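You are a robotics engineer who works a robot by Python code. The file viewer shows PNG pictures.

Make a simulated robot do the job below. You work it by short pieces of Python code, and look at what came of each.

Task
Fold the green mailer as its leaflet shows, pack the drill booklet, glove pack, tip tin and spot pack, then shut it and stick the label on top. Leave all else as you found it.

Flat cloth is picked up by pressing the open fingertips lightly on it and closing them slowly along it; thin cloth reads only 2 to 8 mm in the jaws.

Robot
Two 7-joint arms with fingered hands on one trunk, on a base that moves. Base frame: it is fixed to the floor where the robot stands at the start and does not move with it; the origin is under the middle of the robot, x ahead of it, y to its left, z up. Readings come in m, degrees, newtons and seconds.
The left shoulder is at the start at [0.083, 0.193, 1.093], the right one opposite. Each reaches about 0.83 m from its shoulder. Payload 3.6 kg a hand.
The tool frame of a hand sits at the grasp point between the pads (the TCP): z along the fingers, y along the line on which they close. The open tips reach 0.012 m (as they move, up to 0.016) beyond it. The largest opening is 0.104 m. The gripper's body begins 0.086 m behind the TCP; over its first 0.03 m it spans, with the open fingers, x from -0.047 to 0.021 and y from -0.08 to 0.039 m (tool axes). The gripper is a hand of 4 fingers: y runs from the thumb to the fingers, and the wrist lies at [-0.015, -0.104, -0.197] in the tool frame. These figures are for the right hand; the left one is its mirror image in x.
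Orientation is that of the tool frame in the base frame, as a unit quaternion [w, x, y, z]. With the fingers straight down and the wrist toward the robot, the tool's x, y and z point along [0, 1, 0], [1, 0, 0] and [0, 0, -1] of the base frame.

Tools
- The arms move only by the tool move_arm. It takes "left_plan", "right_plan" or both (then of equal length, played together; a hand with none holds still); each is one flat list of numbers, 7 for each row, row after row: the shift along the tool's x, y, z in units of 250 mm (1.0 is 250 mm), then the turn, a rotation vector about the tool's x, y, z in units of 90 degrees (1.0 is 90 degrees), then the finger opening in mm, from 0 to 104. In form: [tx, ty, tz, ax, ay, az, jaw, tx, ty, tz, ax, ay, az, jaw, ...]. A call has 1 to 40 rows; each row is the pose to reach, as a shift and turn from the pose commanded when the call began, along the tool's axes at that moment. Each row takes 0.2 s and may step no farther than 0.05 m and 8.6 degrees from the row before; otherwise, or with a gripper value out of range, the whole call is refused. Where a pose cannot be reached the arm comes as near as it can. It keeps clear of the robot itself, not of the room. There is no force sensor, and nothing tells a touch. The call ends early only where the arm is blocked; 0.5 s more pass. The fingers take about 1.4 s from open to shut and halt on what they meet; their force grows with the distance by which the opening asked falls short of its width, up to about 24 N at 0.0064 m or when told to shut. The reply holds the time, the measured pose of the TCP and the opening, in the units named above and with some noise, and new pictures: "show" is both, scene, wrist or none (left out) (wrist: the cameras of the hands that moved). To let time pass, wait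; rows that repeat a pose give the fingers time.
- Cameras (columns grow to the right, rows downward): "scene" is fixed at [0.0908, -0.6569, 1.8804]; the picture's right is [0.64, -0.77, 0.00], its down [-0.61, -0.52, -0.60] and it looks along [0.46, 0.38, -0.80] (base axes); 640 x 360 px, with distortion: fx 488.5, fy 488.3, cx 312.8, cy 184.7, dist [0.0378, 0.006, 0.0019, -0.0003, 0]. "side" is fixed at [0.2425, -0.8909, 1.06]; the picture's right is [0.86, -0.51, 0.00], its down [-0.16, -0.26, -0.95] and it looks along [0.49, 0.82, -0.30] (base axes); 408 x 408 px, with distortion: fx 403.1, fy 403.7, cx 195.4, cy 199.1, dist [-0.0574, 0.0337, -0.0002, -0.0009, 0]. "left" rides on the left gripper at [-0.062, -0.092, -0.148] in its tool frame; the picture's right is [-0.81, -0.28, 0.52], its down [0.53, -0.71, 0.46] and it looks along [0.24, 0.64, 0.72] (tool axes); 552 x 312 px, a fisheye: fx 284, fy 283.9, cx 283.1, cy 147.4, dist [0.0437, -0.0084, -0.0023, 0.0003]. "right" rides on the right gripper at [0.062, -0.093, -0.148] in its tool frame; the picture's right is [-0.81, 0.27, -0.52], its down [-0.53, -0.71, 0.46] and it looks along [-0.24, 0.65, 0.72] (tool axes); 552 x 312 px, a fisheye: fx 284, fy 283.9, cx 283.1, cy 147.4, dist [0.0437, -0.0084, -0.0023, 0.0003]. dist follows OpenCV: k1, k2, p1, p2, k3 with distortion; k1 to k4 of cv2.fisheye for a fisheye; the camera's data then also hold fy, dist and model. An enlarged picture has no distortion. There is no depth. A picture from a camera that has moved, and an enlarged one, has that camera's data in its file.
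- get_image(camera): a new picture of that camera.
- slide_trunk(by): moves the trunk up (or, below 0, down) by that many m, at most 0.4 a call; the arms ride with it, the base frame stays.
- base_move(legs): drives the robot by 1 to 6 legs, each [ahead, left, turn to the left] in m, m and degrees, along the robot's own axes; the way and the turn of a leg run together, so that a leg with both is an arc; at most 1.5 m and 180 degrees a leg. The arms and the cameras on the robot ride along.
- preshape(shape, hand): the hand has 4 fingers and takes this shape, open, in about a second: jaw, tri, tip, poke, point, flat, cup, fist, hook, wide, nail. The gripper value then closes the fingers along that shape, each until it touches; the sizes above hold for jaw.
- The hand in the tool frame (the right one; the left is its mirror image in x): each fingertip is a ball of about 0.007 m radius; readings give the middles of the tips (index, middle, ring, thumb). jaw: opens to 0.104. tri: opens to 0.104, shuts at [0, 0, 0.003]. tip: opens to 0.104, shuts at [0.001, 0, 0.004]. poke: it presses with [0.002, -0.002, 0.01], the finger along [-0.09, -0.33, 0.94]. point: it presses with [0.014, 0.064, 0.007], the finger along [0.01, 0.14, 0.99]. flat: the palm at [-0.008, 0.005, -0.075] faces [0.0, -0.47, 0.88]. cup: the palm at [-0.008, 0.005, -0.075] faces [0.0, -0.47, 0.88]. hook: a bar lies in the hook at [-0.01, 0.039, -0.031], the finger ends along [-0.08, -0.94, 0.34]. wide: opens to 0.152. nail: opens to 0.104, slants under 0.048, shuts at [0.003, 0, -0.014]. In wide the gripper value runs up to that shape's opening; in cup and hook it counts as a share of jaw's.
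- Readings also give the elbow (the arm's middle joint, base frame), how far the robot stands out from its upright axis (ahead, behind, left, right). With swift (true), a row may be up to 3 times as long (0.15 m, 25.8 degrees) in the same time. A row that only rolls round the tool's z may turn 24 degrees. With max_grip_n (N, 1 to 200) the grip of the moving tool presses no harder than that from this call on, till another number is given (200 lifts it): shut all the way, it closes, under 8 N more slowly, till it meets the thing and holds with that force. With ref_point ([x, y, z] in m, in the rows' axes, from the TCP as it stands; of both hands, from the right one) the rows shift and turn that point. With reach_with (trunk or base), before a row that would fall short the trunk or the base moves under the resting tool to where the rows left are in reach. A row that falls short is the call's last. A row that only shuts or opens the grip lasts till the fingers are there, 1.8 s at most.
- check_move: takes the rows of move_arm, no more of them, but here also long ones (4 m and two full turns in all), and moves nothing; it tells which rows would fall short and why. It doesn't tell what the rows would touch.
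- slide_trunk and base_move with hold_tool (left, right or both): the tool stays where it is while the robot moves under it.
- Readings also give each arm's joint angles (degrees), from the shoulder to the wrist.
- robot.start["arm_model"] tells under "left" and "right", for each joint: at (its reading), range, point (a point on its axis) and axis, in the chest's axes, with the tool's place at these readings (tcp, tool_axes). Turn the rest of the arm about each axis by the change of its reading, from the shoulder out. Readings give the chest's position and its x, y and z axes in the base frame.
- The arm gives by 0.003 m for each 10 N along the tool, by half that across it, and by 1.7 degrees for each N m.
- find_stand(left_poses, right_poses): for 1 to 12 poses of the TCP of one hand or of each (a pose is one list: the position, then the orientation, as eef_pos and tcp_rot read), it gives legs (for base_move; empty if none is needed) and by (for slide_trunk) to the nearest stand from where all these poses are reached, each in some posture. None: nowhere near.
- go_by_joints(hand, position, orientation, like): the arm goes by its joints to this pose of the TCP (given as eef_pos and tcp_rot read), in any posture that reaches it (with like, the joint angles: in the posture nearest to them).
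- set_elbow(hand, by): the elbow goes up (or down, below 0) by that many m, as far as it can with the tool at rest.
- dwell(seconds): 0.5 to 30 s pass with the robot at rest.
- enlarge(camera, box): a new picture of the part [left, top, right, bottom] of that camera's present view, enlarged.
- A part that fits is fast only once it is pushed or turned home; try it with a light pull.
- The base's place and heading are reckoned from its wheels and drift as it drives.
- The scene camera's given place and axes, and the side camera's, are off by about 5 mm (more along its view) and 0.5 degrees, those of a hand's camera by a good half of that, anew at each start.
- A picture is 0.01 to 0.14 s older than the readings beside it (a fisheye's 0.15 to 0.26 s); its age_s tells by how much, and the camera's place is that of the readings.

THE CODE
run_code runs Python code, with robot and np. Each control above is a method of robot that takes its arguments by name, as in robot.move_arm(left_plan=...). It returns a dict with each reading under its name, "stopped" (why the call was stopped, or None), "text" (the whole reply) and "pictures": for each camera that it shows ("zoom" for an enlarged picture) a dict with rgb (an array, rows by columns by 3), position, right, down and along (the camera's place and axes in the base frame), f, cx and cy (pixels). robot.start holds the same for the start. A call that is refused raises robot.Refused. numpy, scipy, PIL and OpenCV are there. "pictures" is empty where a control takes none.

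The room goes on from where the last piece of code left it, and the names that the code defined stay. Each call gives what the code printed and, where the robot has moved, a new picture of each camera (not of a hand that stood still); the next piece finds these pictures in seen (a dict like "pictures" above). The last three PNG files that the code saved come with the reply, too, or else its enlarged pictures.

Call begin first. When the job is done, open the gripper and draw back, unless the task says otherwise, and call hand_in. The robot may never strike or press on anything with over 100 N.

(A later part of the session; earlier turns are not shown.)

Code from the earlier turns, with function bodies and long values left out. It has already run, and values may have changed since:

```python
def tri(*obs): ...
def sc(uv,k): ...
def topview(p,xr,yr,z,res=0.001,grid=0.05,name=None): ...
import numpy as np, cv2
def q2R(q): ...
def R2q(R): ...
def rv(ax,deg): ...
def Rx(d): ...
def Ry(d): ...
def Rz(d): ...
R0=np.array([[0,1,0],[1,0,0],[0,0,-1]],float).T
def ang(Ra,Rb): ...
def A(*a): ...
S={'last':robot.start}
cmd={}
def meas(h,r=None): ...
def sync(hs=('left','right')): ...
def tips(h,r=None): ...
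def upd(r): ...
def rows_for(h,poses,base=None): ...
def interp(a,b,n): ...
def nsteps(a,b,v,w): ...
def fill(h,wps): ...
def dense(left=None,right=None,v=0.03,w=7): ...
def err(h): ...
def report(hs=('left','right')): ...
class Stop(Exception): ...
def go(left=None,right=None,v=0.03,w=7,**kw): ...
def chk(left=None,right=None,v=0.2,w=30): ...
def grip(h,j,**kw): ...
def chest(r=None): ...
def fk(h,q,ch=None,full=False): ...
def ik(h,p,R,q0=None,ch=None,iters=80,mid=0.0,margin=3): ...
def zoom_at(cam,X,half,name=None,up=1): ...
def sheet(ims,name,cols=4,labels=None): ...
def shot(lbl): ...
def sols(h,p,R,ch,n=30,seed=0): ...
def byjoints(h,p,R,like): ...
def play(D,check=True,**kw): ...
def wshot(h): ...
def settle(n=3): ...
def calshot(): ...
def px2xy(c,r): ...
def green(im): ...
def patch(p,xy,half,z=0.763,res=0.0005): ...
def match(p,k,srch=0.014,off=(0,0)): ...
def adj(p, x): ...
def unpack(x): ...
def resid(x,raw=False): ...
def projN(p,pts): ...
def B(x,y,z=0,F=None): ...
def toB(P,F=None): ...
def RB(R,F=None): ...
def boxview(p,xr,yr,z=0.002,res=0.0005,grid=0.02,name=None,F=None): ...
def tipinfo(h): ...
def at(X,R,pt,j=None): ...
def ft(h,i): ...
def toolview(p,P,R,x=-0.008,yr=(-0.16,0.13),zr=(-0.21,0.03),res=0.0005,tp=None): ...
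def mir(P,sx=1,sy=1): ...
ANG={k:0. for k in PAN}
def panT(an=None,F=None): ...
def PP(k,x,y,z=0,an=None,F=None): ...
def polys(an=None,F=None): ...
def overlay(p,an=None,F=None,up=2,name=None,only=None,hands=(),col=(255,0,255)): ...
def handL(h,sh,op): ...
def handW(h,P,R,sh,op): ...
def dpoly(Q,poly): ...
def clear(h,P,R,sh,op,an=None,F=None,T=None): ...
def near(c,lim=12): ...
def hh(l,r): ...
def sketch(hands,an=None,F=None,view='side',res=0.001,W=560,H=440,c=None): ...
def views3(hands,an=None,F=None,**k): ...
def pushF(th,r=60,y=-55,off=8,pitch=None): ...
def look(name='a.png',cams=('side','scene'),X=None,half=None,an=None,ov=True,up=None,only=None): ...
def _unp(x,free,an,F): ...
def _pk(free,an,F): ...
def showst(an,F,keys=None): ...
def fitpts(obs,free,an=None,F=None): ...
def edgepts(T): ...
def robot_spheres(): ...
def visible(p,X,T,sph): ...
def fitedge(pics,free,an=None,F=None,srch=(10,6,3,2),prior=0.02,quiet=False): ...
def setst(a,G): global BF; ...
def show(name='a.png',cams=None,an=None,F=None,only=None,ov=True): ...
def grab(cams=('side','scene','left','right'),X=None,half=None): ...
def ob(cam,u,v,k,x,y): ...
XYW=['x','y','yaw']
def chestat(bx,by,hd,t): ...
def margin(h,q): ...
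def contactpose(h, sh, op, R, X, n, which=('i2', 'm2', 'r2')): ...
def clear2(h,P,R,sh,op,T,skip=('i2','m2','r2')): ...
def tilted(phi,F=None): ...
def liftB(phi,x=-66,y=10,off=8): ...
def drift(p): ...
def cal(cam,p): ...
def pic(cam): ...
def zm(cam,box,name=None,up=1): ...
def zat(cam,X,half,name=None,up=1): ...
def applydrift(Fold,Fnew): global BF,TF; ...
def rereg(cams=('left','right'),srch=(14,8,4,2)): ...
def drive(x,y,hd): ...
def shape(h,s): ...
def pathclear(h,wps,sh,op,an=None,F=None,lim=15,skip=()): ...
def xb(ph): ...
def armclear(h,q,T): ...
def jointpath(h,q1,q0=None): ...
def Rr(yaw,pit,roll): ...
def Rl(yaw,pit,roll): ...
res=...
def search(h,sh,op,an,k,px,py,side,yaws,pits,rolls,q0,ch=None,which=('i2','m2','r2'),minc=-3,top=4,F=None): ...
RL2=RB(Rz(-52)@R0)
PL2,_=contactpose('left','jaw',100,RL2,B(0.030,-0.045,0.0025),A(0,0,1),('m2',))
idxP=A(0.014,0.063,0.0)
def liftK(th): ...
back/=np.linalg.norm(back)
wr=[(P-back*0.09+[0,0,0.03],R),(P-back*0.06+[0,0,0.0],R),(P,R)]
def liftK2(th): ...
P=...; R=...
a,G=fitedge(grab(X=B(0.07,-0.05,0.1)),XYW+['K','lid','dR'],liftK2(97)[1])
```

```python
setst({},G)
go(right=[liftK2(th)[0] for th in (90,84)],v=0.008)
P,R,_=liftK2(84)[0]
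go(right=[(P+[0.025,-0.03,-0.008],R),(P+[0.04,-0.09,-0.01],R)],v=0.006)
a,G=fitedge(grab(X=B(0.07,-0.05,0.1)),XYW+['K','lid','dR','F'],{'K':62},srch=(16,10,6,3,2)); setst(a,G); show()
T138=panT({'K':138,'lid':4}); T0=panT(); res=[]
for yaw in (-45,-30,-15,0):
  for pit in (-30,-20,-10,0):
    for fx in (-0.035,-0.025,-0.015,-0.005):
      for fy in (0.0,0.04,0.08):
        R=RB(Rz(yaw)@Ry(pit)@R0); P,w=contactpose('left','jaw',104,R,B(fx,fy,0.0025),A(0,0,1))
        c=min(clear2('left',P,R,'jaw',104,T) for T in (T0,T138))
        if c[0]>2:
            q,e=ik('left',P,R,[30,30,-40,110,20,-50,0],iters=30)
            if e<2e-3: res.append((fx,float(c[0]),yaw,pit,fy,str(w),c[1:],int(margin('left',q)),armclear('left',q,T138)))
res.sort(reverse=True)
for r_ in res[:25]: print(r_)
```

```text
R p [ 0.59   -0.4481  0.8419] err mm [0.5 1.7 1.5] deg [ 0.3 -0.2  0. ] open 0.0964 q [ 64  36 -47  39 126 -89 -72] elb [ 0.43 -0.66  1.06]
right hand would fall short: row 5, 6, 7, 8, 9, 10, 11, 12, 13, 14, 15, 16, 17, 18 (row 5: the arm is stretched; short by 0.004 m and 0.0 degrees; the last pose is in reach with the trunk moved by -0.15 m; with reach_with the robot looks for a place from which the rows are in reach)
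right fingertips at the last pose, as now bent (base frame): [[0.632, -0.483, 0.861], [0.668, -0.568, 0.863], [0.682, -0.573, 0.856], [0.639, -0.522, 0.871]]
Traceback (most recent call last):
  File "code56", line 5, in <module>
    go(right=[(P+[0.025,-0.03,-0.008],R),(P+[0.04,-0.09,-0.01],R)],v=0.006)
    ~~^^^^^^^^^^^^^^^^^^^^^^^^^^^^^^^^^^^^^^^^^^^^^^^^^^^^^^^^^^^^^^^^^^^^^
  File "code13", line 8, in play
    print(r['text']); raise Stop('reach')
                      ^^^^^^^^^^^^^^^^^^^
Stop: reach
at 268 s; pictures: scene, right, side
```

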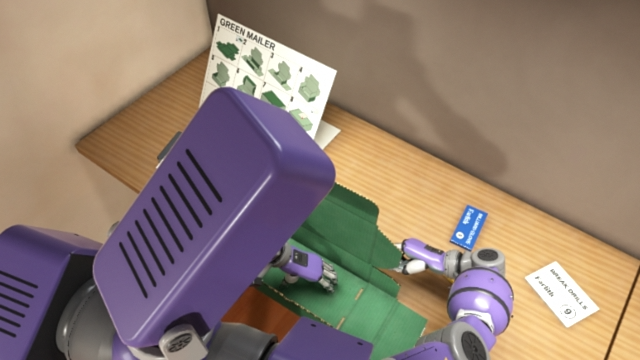

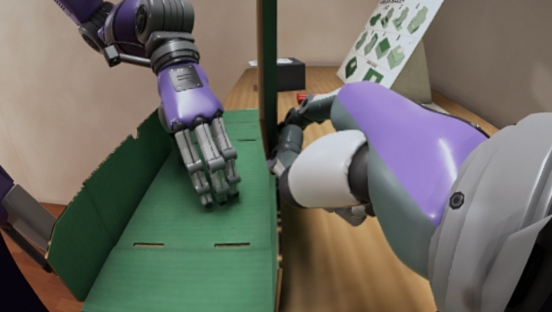

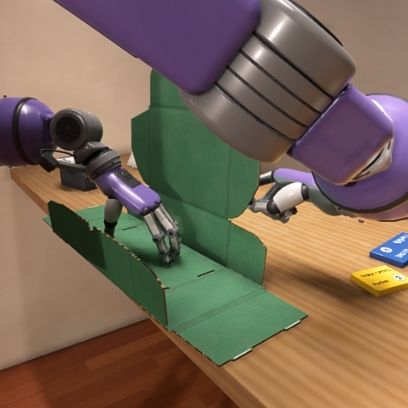

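```python
go(right=[liftK2(th)[0] for th in (78,72,66)]+[liftK(52)[0],liftK(42)[0]],v=0.008)
a,G=fitedge(grab(X=B(0.07,-0.05,0.1)),XYW+['K','lid','dR','F'],{'K':62},srch=(16,10,6,3,2)); setst(a,G); show()
T138=panT({'K':138,'lid':4}); T0=panT(); res=[]
for yaw in (-45,-30,-15,0):
  for pit in (-30,-20,-10,0):
    for fx in (-0.035,-0.025,-0.015,-0.005):
      for fy in (0.0,0.04,0.08):
        R=RB(Rz(yaw)@Ry(pit)@R0); P,w=contactpose('left','jaw',104,R,B(fx,fy,0.0025),A(0,0,1))
        c=min(clear2('left',P,R,'jaw',104,T) for T in (T0,T138))
        if c[0]>2:
            q,e=ik('left',P,R,[30,30,-40,110,20,-50,0],iters=30)
            if e<2e-3: res.append((fx,float(c[0]),yaw,pit,fy,str(w),c[1:],int(margin('left',q)),armclear('left',q,T138)))
res.sort(reverse=True)
for r_ in res[:25]: print(r_)
```

```text
R p [ 0.6791 -0.4779  0.8231] err mm [-0.3 -1.3 -0.3] deg [-0.1  0.1 -0.1] open 0.0964 q [ 38  43 -24  64 134 -47 -95] elb [ 0.35 -0.72  1.02]
n [138, 127, 102, 115] med res mm 0.55 weak: []
box in table frame [-108.2   -0.7    0. ] yaw 3.2 {} {'F': 84.4, 'K': 51.9, 'lid': 5.6, 'dR': 7.9}
(-0.015, 2.6, 0, -10, 0.08, 'm2', ('F', 'palm'), 24, (8, 'tuck'))
(-0.015, 2.6, 0, -10, 0.04, 'm2', ('F', 'palm'), 27, (8, 'tuck'))
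(-0.015, 2.6, 0, -10, 0.0, 'm2', ('F', 'palm'), 25, (8, 'tuck'))
(-0.015, 2.6, -15, -10, 0.08, 'm2', ('F', 'palm'), 24, (12, 'tuck'))
at 272 s; pictures: scene, right, side, a.png
```

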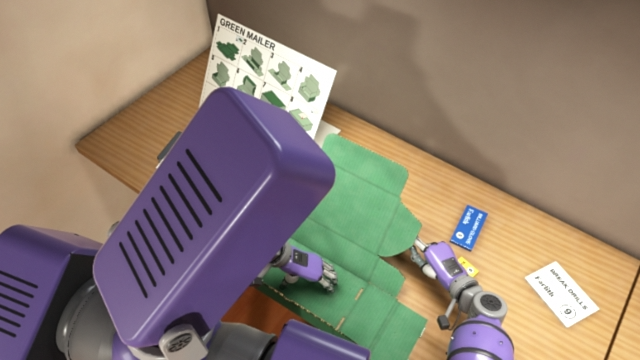

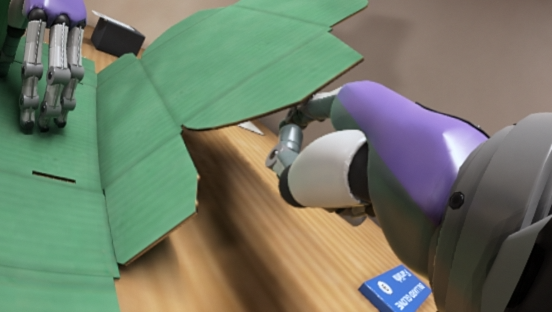

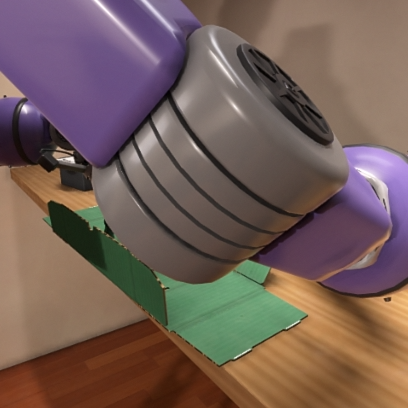

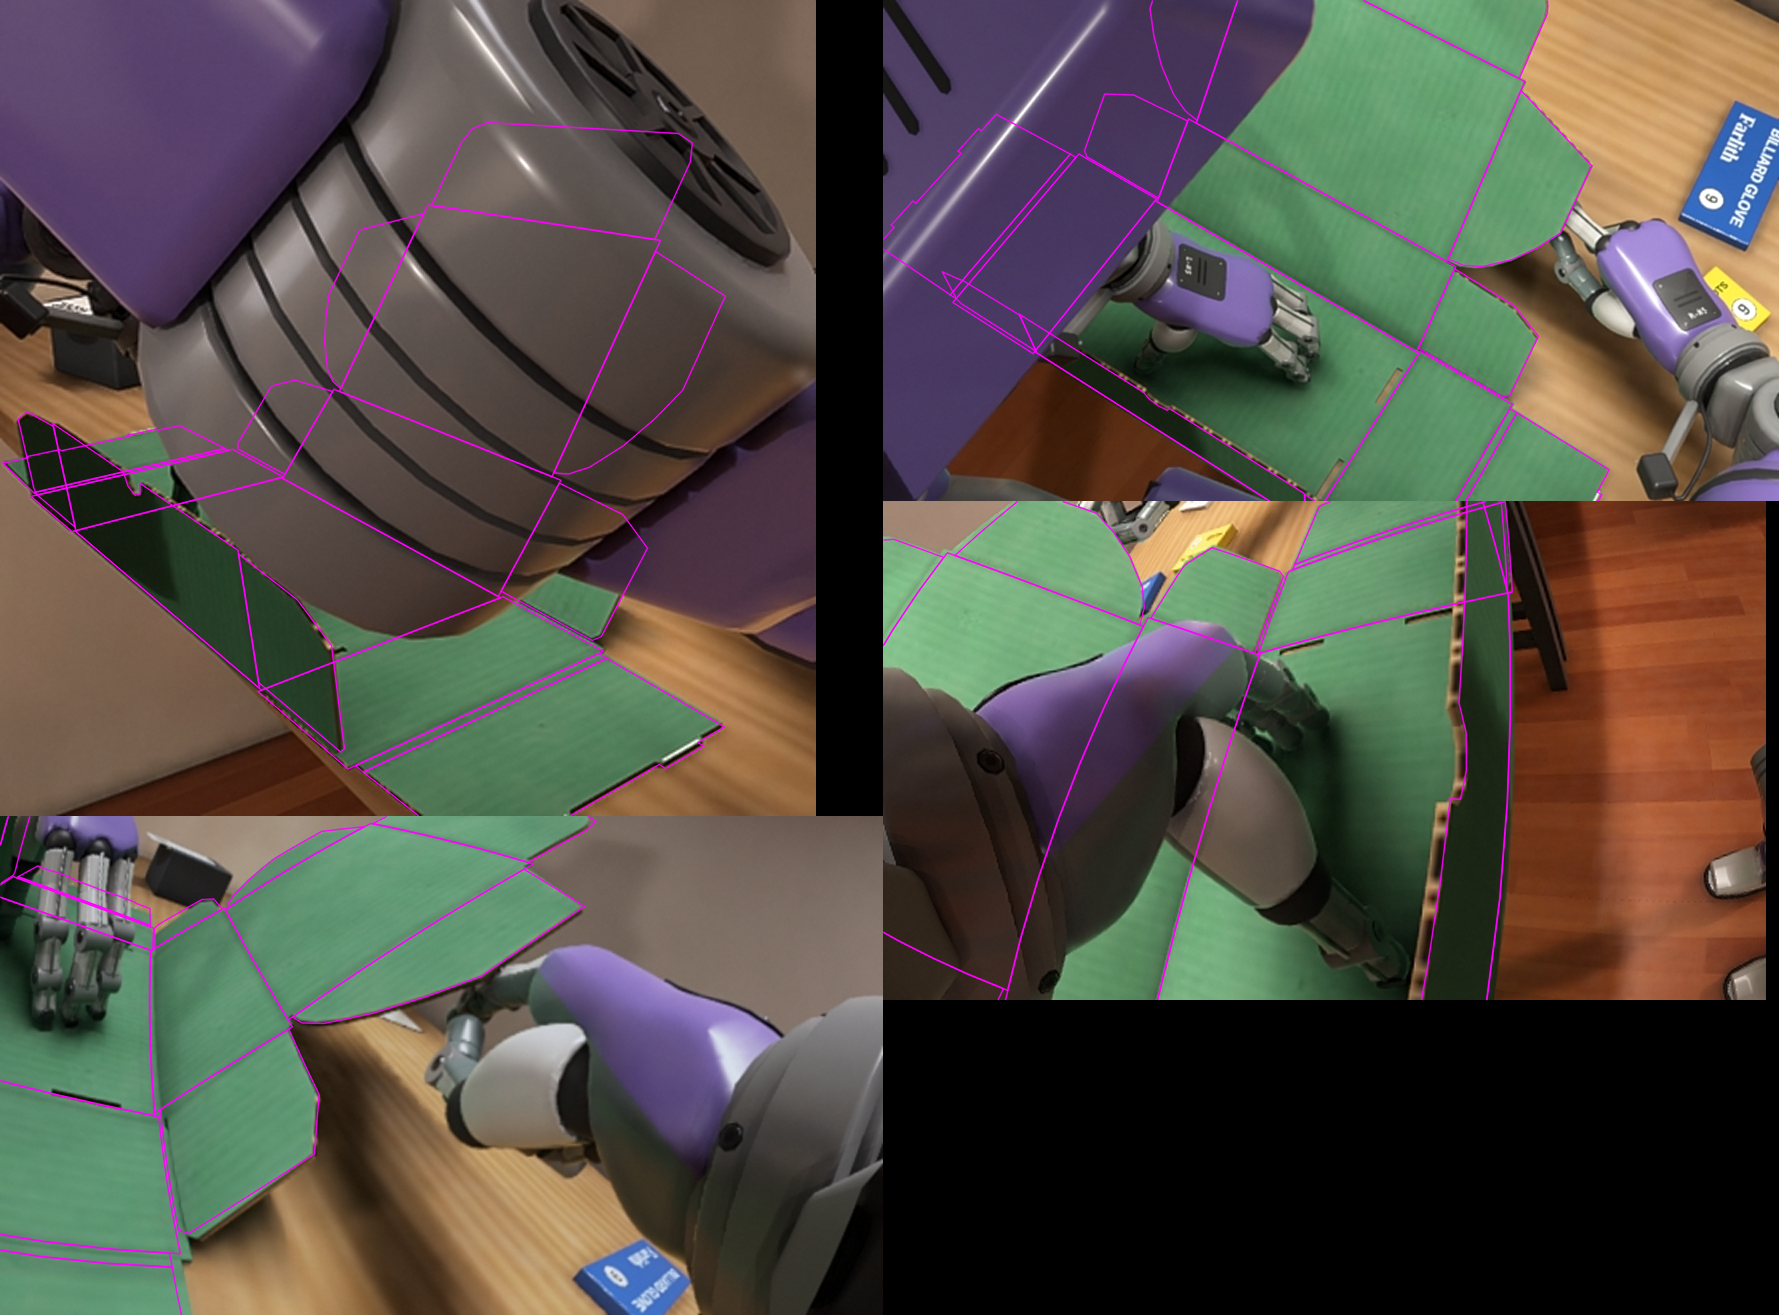

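```python
RL3=RB(Rz(-8)@Ry(-9)@R0); PL3,w=contactpose('left','jaw',104,RL3,B(-0.014,0.03,0.0025),A(0,0,1))
print(near(clear('left',PL3,RL3,'jaw',104)),near(clear('left',PL3,RL3,'jaw',104,{'K':138,'lid':6})))
wl=[(cmd['left'][0]+[0,0,0.015],),(cmd['left'][0]+[0,0,0.10],),(PL3+[0,0,0.11],RL3),(PL3+[0,0,0.01],RL3)]
pathclear('left',wl,'jaw',104,skip=('m2','t2','i2'))
go(left=wl[:1],v=0.005); go(left=wl[1:],v=0.02)
go(left=[(PL3+[0,0,-0.007],RL3)],v=0.003); print(tipinfo('left'))
a,G=fitedge(grab(X=B(0.07,-0.05,0.1)),XYW+['K','lid','dR','F']); setst(a,G); show()
```

```text
base:0(m2) F:4(palm) table:2(m2) base:0(m2) F:4(palm) lid:1(palm) tuck:-12(wrist) table:2(m2)
left min clearance (np.float64(11.8), 'base', 'r2') at 0 of 23
L p [ 0.4667 -0.3098  0.7825] err mm [-1.7  0.9  0.5] deg [ 0.   0.3 -0.6] open 0.1011 q [ 48  24 -59 101  45 -59 -15] elb [ 0.18 -0.05  0.99]
L p [ 0.4001 -0.2799  0.7768] err mm [-4.7  2.8  1.6] deg [ 0.2 -0.  -0.5] open 0.1011 q [ 19  27 -54 121 -17 -62  45] elb [ 0.04 -0.08  0.95]
L p [ 0.4028 -0.2807  0.7619] err mm [-2.   2.   3.7] deg [ 0.2 -0.8 -0.5] open 0.1006 q [ 18  26 -54 117 -19 -58  46] elb [ 0.04 -0.09  0.95]
tipsZ [  9.5   8.2  11.3 -10.4] local [ 59.2   1.5  61.1   3.2  58.3  -0.4 -60.2   1.1]
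n [80, 131, 50, 165] med res mm 0.40 weak: []
box in table frame [-108.3   -0.4    0. ] yaw 3.1 {} {'F': 83.9, 'K': 55.2, 'lid': 0.7, 'dR': 5.2}
at 278 s; pictures: scene, left, side, a.png
```

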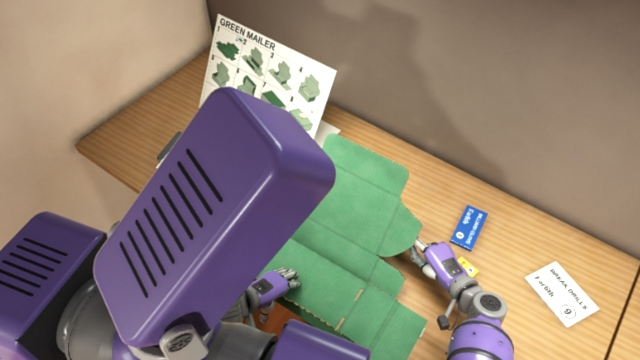

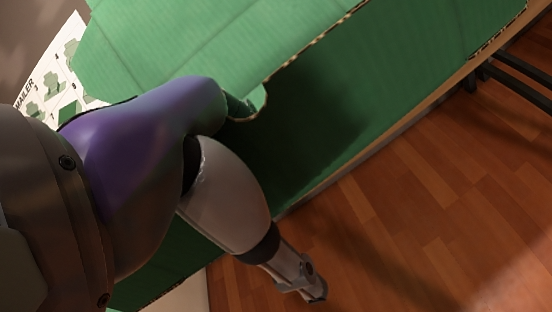

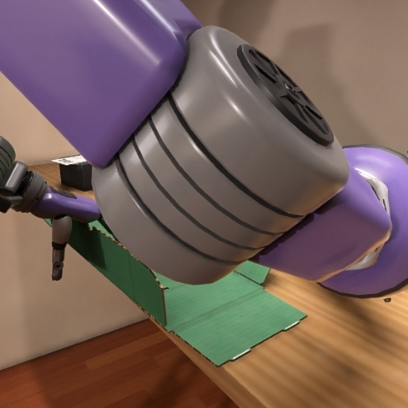

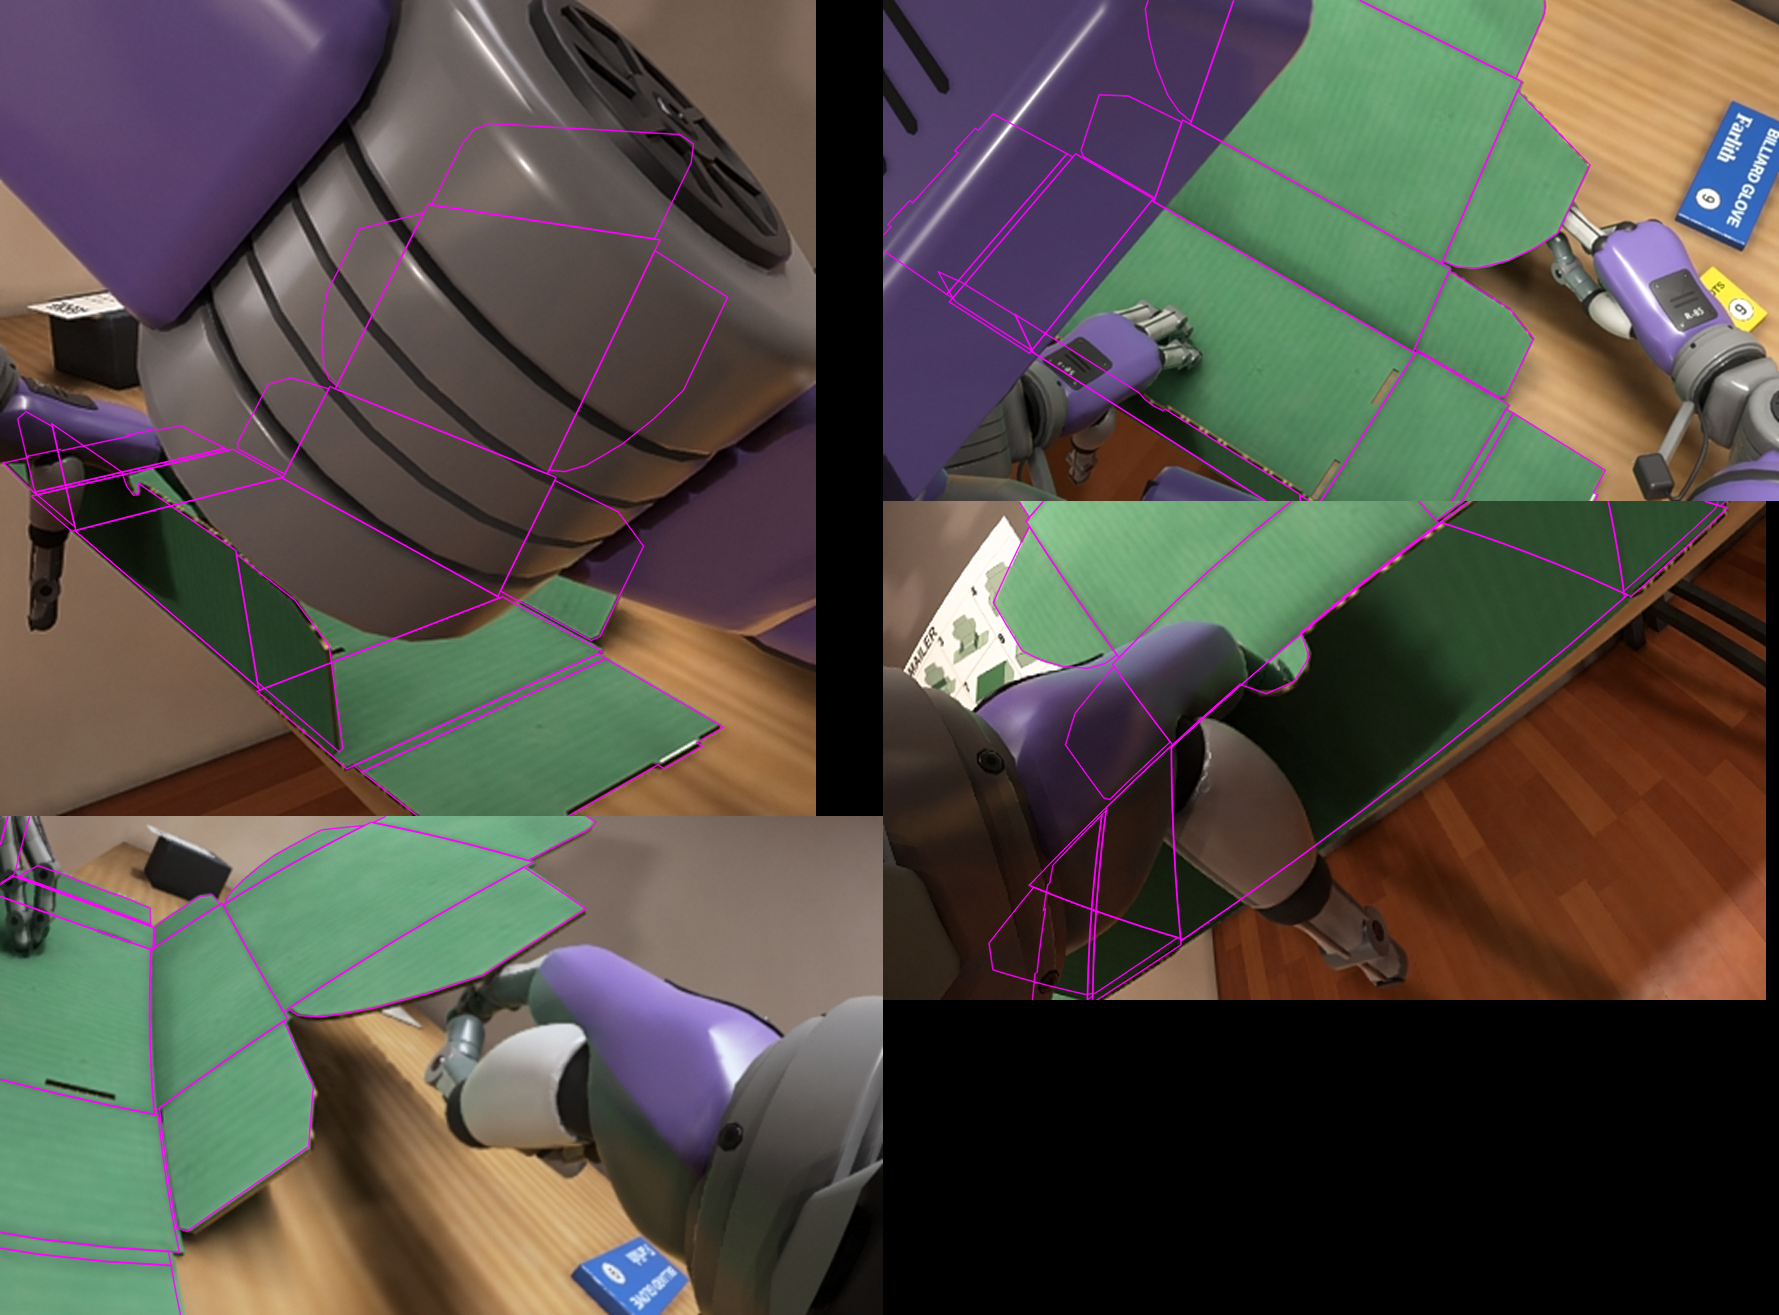

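```python
def pushK(th,r=None):
    r=np.interp(th,[84,100,118],[110,90,66]) if r is None else r
    R=Rr(np.interp(th,[84,100,135],[86,88,92]),np.interp(th,[84,100,135,150],[-26,-20,-8,-5]),np.interp(th,[84,100,135,150],[38,32,18,12]))
    an={'K':th,'lid':2}; X=PP('lid' if r>78.5 else 'K',80.5+r,np.interp(th,[84,110],[-105,-85]),-8.5,an); return at(X,R,idxP),an
for th in (84,100,110,120,135,148):
    (P,R,_),an=pushK(th); q,e=ik('right',P,R,[60,40,-48,54,120,-84,-69],mid=0.1); print(th,near(clear('right',P,R,'point',0,an)),np.round(q),round(e,4),armclear('right',q,panT(an)))
go(left=[(PL3+[0,0,-0.009],RL3)],v=0.003,check=False)
go(right=[liftK(55)[0]]+[liftK2(th)[0] for th in (66,72,78,84)]+[pushK(th)[0] for th in (92,100,110)],v=0.006)
print(err('left'),S['last']['right_fingertips'][0])
a,G=fitedge(grab(X=B(0.03,-0.05,0.1)),XYW+['K','lid','dR'],pushK(108)[1]); show(an=a,F=G)
```

```text
84 lid:1(i2) dR:3(t2) [ 61.  33. -33.  39. 114. -92. -69.] 0.0 (101, 'dR')
100 K:7(i2) lid:1(i2) dR:8(t2) [ 57.  37. -38.  52. 113. -86. -69.] 0.0 (92, 'dR')
110 K:1(i2) lid:1(i2) dR:11(t2) [ 57.  38. -41.  57. 111. -83. -70.] 0.0 (91, 'dR')
120 K:1(i2) lid:7(i2) [ 57.  39. -44.  61. 108. -80. -70.] 0.0 (103, 'dR')
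135 K:1(i2) lid:7(i2) [ 56.  43. -48.  72. 104. -74. -68.] 0.0 (134, 'dR')
148 K:1(i2) lid:7(i2) [ 53.  47. -49.  80. 101. -68. -66.] 0.0 (161, 'dR')
L p [ 0.4029 -0.283   0.7623] err mm [-1.9 -0.3  6.1] deg [ 0.2 -1.5 -0.4] open 0.1011 q [ 18  26 -54 117 -20 -58  46] elb [ 0.04 -0.09  0.95]
R p [ 0.5631 -0.4363  0.8146] err mm [ 0.2  1.4 -0.1] deg [ 0.1  0.2 -0.2] open 0.0001 q [ 61  41 -52  57 119 -79 -72] elb [ 0.41 -0.68  1.05]
(array([-1.368 , -0.1195,  6.1789]), array([ 0.1105, -1.5514, -0.3818])) [0.0137, 0.0642, 0.0004]
n [240, 128, 21, 88] med res mm 0.54 weak: []
box in table frame [-107.9    0.1    0. ] yaw 3.0 {} {'F': 83.9, 'K': 107.7, 'lid': 1.9, 'dR': 6.5}
at 285 s; pictures: scene, right, side, a.png
```

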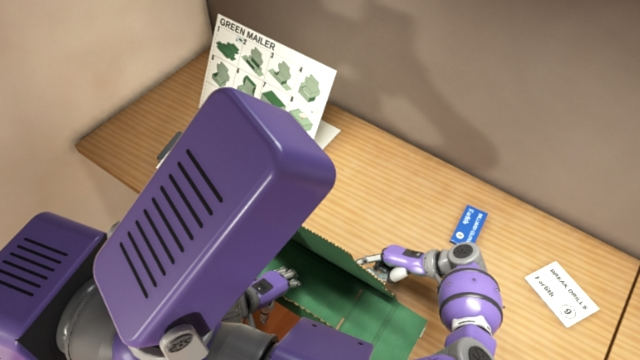

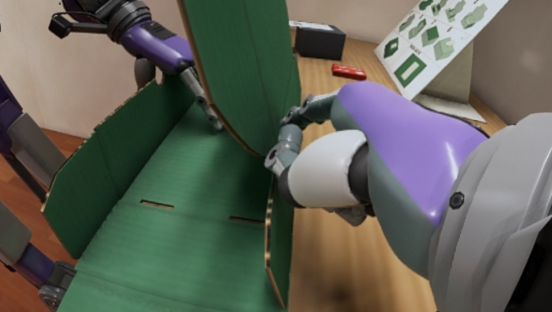

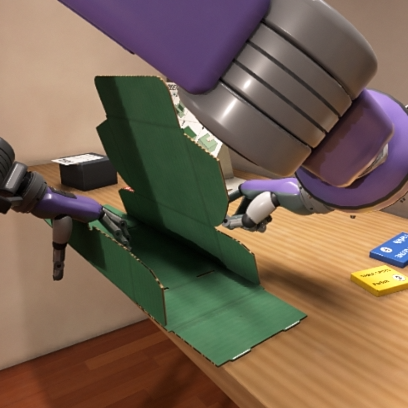

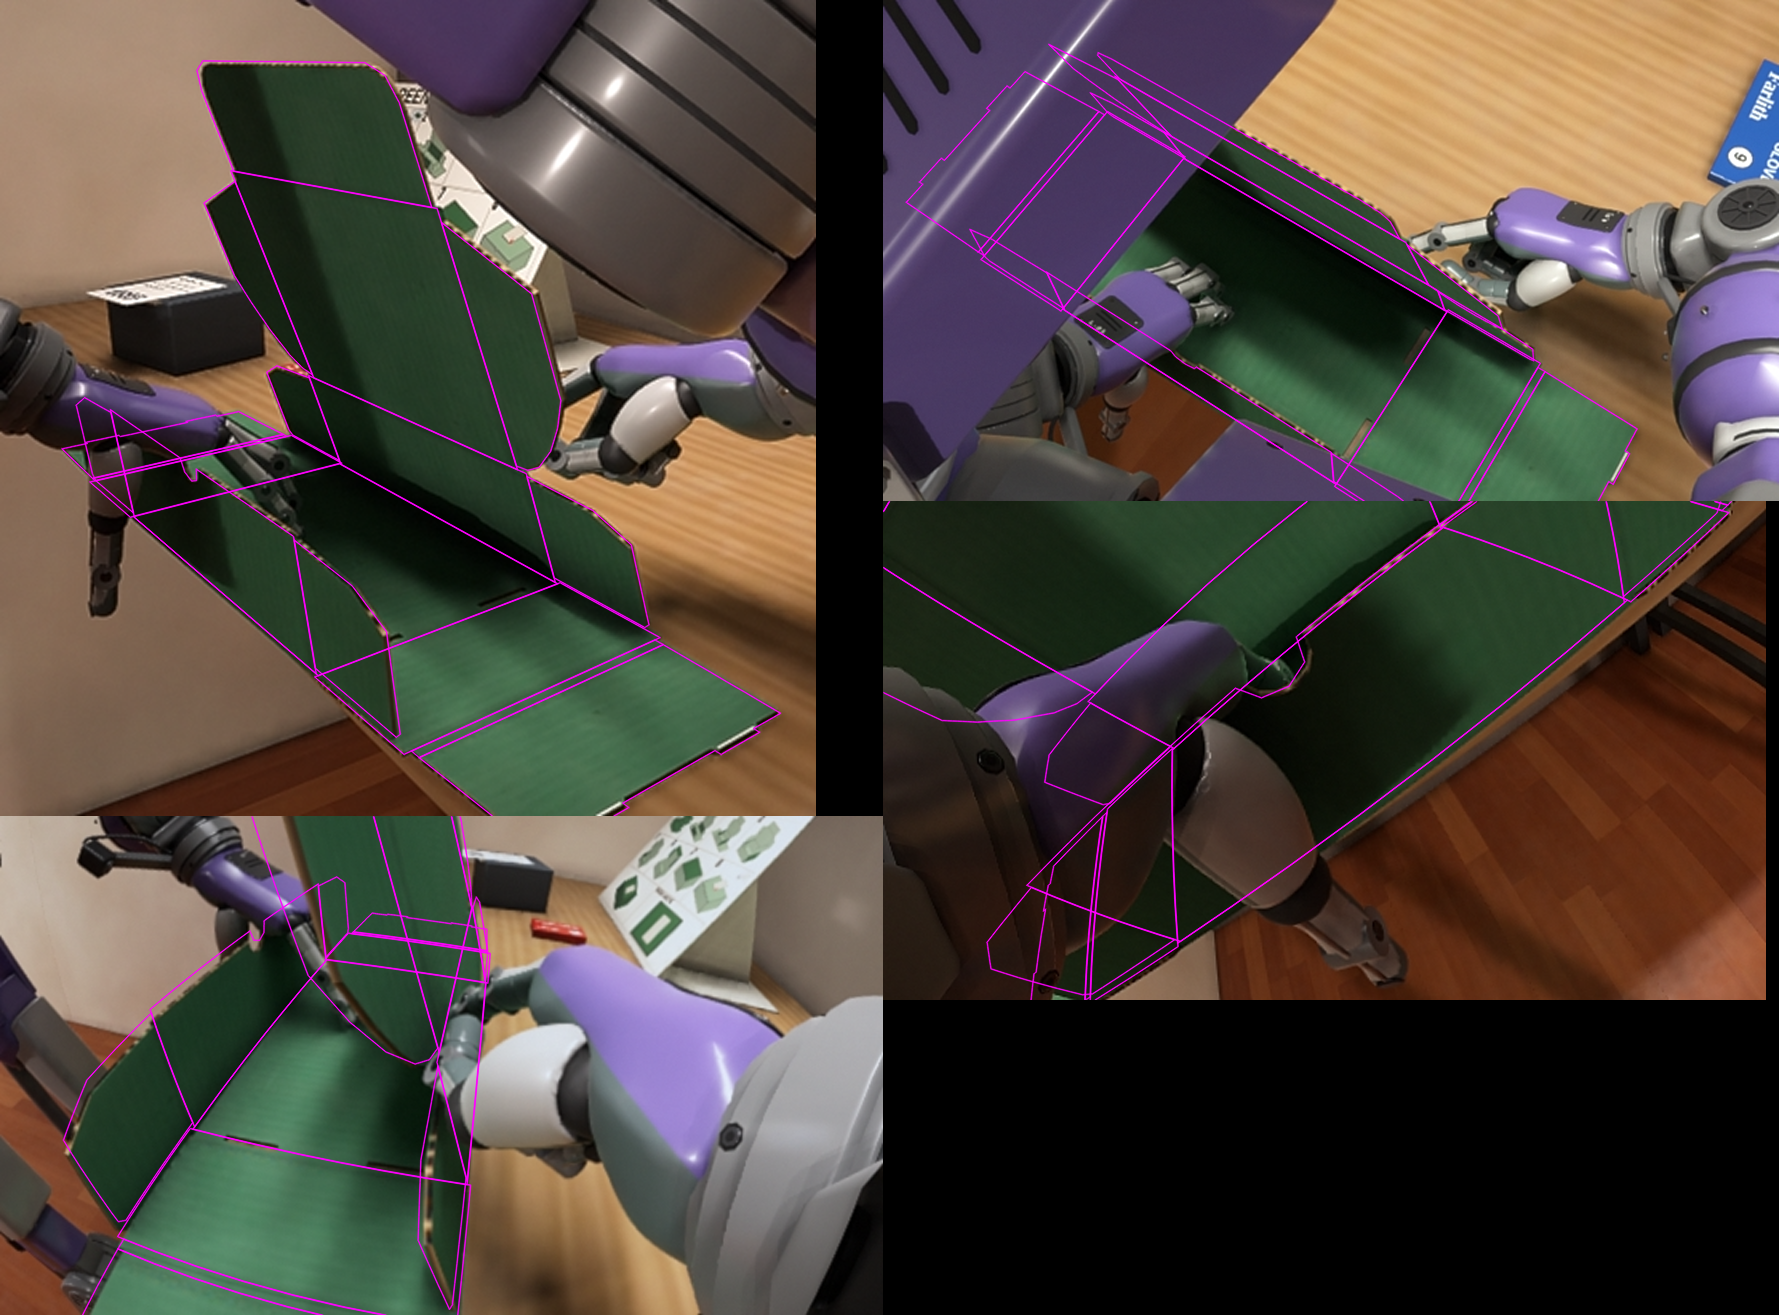

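```python
setst({},G)
go(right=[pushK(th)[0] for th in (118,126,134,141)],v=0.005)
print(err('left'),S['last']['right_fingertips'][0])
a,G=fitedge(grab(X=B(0.0,-0.05,0.1)),XYW+['K','lid','dR'],{'K':138,'lid':0}); show('b.png',an=a,F=G); setst({},G)
upd(robot.dwell(seconds=5))
go(right=[pushK(th)[0] for th in (134,126,118,110,100,92,84)]+[liftK2(th)[0] for th in (78,72,66)],v=0.008)
a,G=fitedge(grab(X=B(0.07,-0.05,0.1)),XYW+['K','lid','dR','F'],{'K':82,'lid':0},srch=(16,10,6,3,2)); setst(a,G); show()
```

```text
R p [ 0.5482 -0.4387  0.803 ] err mm [1.9 2.2 3.6] deg [ 0.7  0.1 -0.4] open 0.0959 q [ 58  47 -54  76 108 -68 -68] elb [ 0.4  -0.72  1.07]
(array([-1.568 , -0.3195,  6.4789]), array([ 0.1105, -1.5514, -0.3818])) [0.013, 0.0635, -0.0006]
n [208, 90, 20, 127] med res mm 0.57 weak: []
box in table frame [-108.3    0.5    0. ] yaw 3.1 {} {'F': 83.9, 'K': 136.0, 'lid': 1.7, 'dR': 6.2}
R p [ 0.6242 -0.4787  0.8556] err mm [-0.   1.   0.2] deg [-0.  -0.1 -0.1] open 0.0 q [ 42  50 -32  68 136 -58 -79] elb [ 0.36 -0.75  1.05]
n [176, 93, 44, 146] med res mm 0.56 weak: ['dR']
box in table frame [-108.9    0.3    0. ] yaw 3.1 {} {'F': 84.7, 'K': 105.7, 'lid': -76.6, 'dR': 502.6}
at 297 s; pictures: scene, right, side, b.png, a.png
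```

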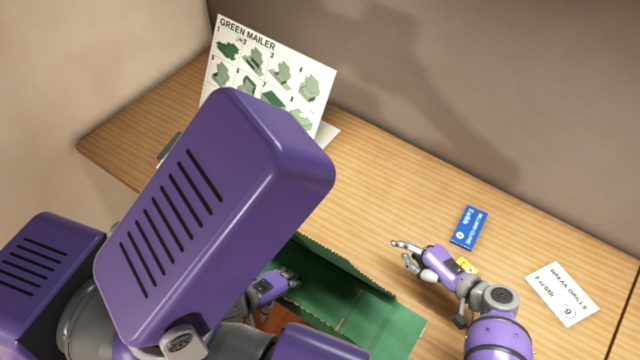

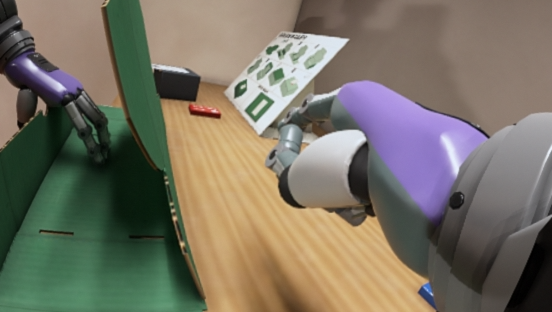

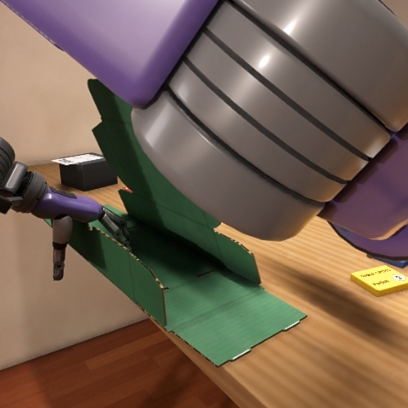

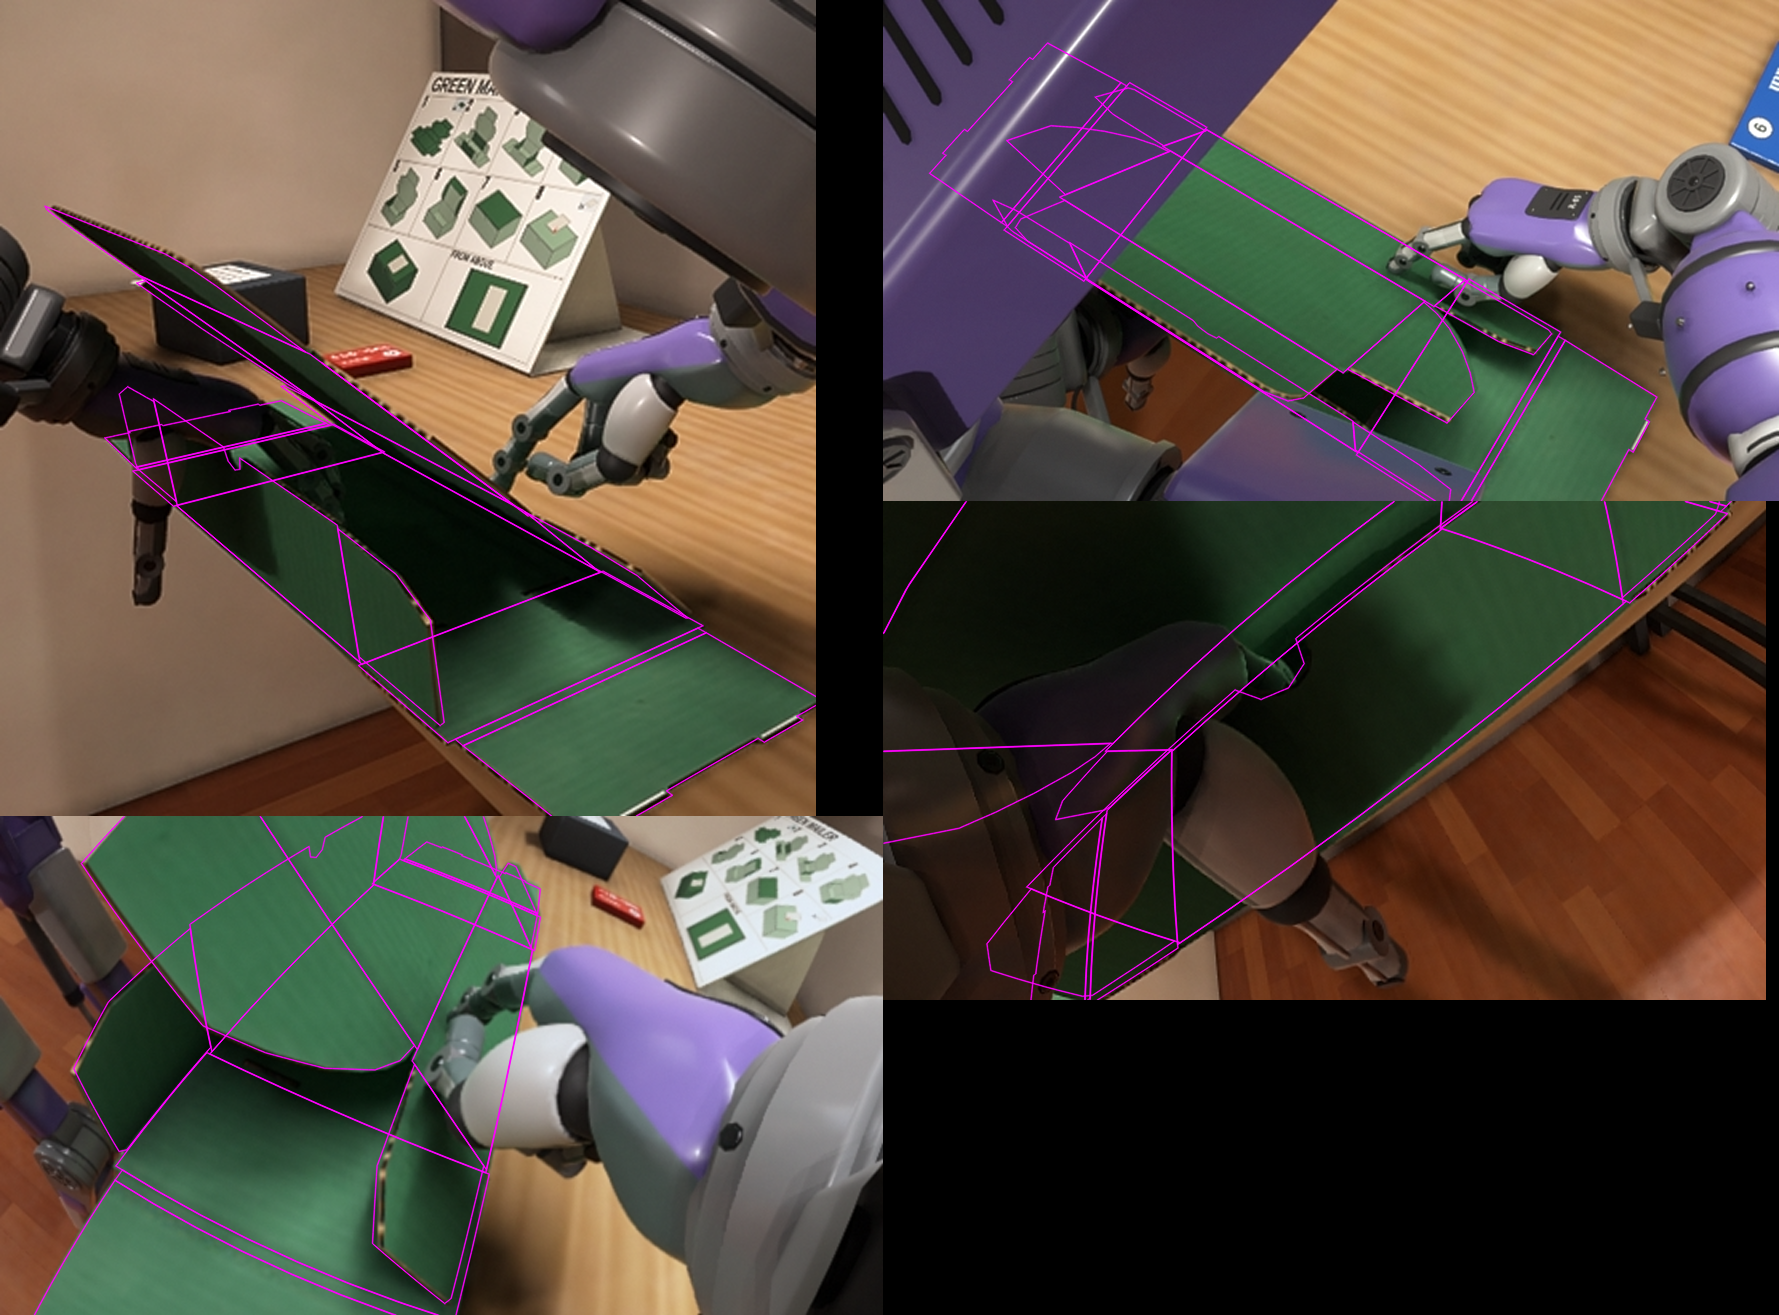

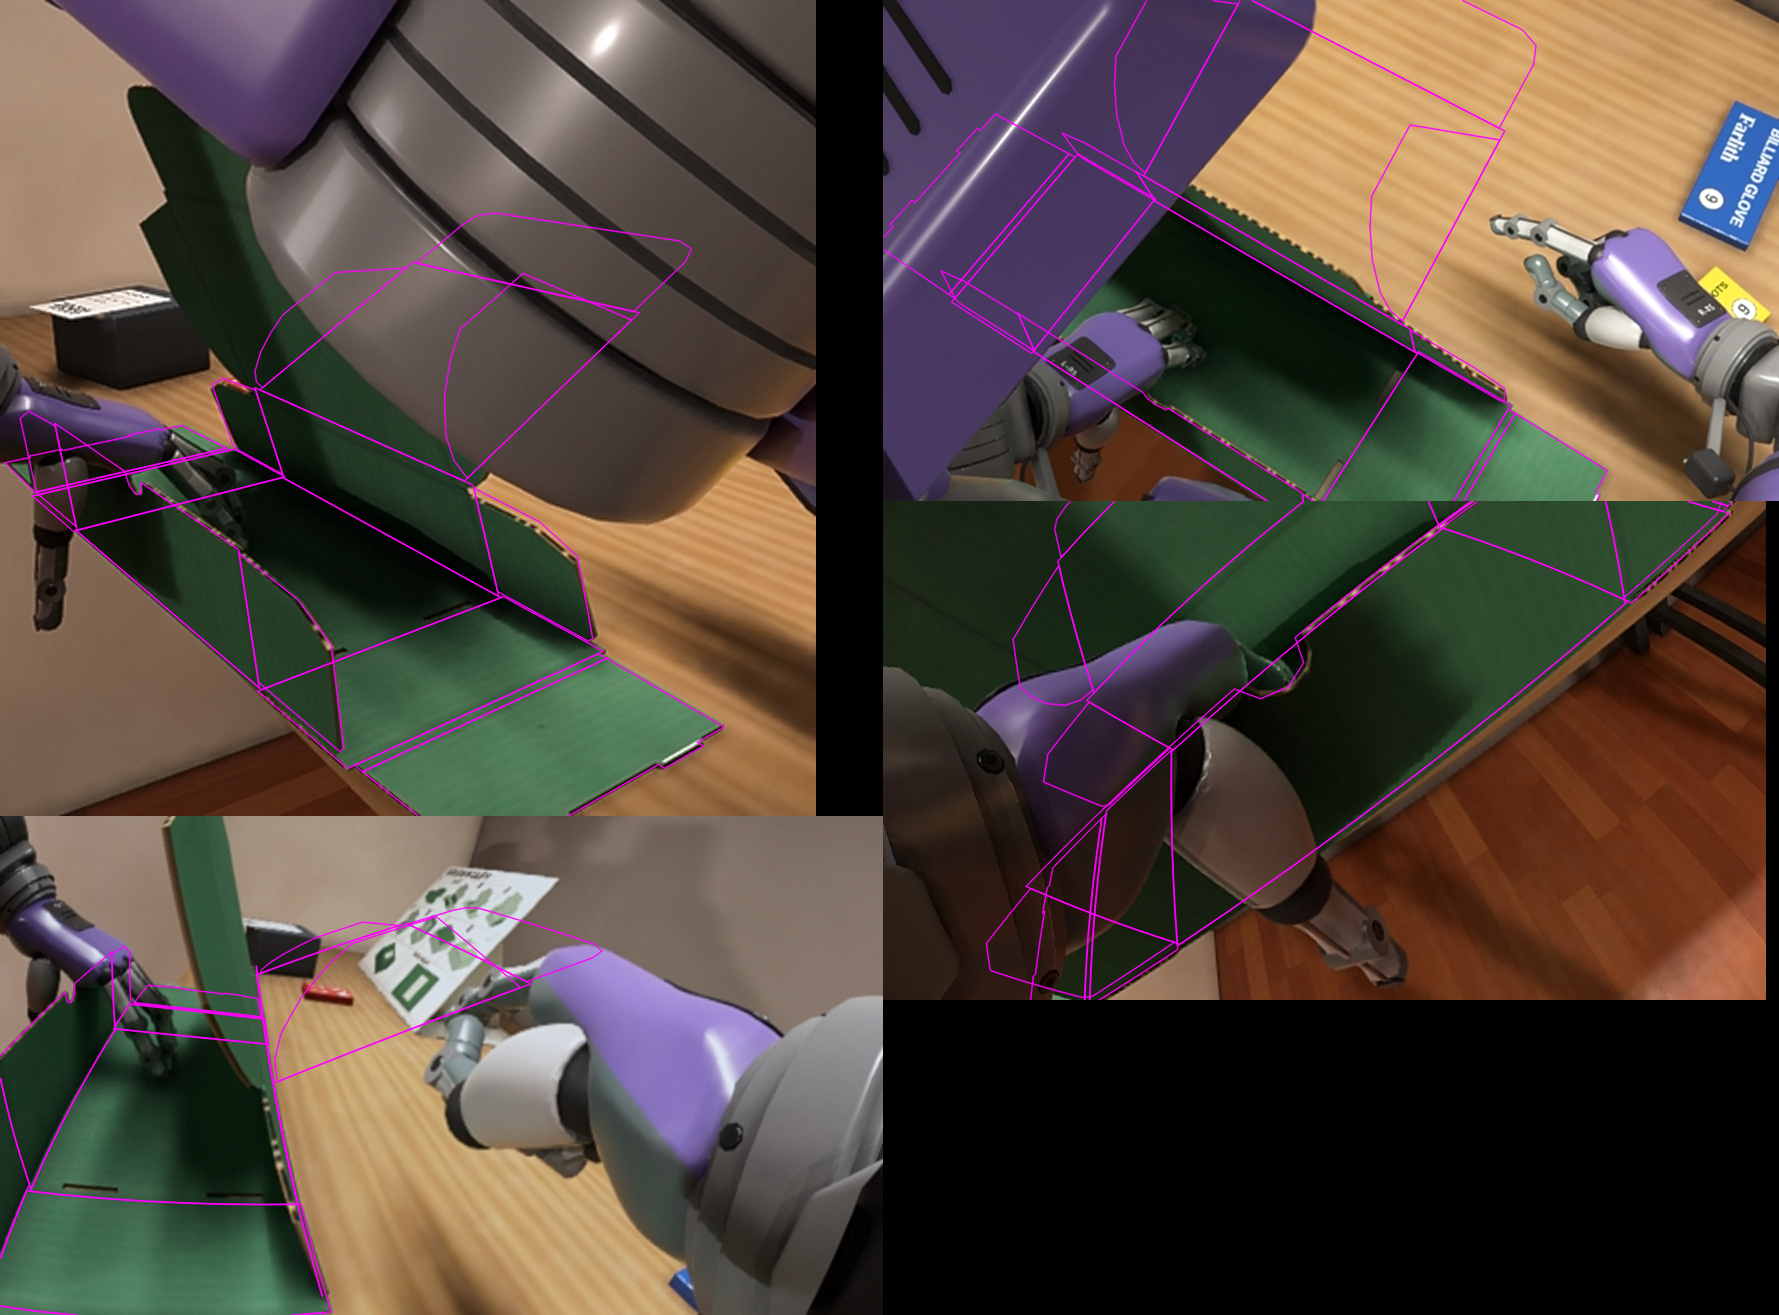

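```python
ANG.update({'K':107,'lid':2,'dR':6})
a,G=fitedge(grab(X=B(0.03,-0.05,0.1)),XYW+['K','lid','dR','F']); setst(a,G)
upd(robot.dwell(seconds=15))
a,G=fitedge(grab(X=B(0.03,-0.05,0.1)),XYW+['K','lid','dR','F']); setst(a,G); show()
```

```text
n [203, 136, 42, 173] med res mm 0.60 weak: []
box in table frame [-108.7    0.2    0. ] yaw 3.0 {} {'F': 84.6, 'K': 108.9, 'lid': 3.4, 'dR': 4.0}
n [207, 137, 40, 170] med res mm 0.60 weak: []
box in table frame [-108.5    0.2    0. ] yaw 3.0 {} {'F': 84.5, 'K': 108.9, 'lid': 3.5, 'dR': 6.6}
at 312 s; pictures: scene, side, a.png
```

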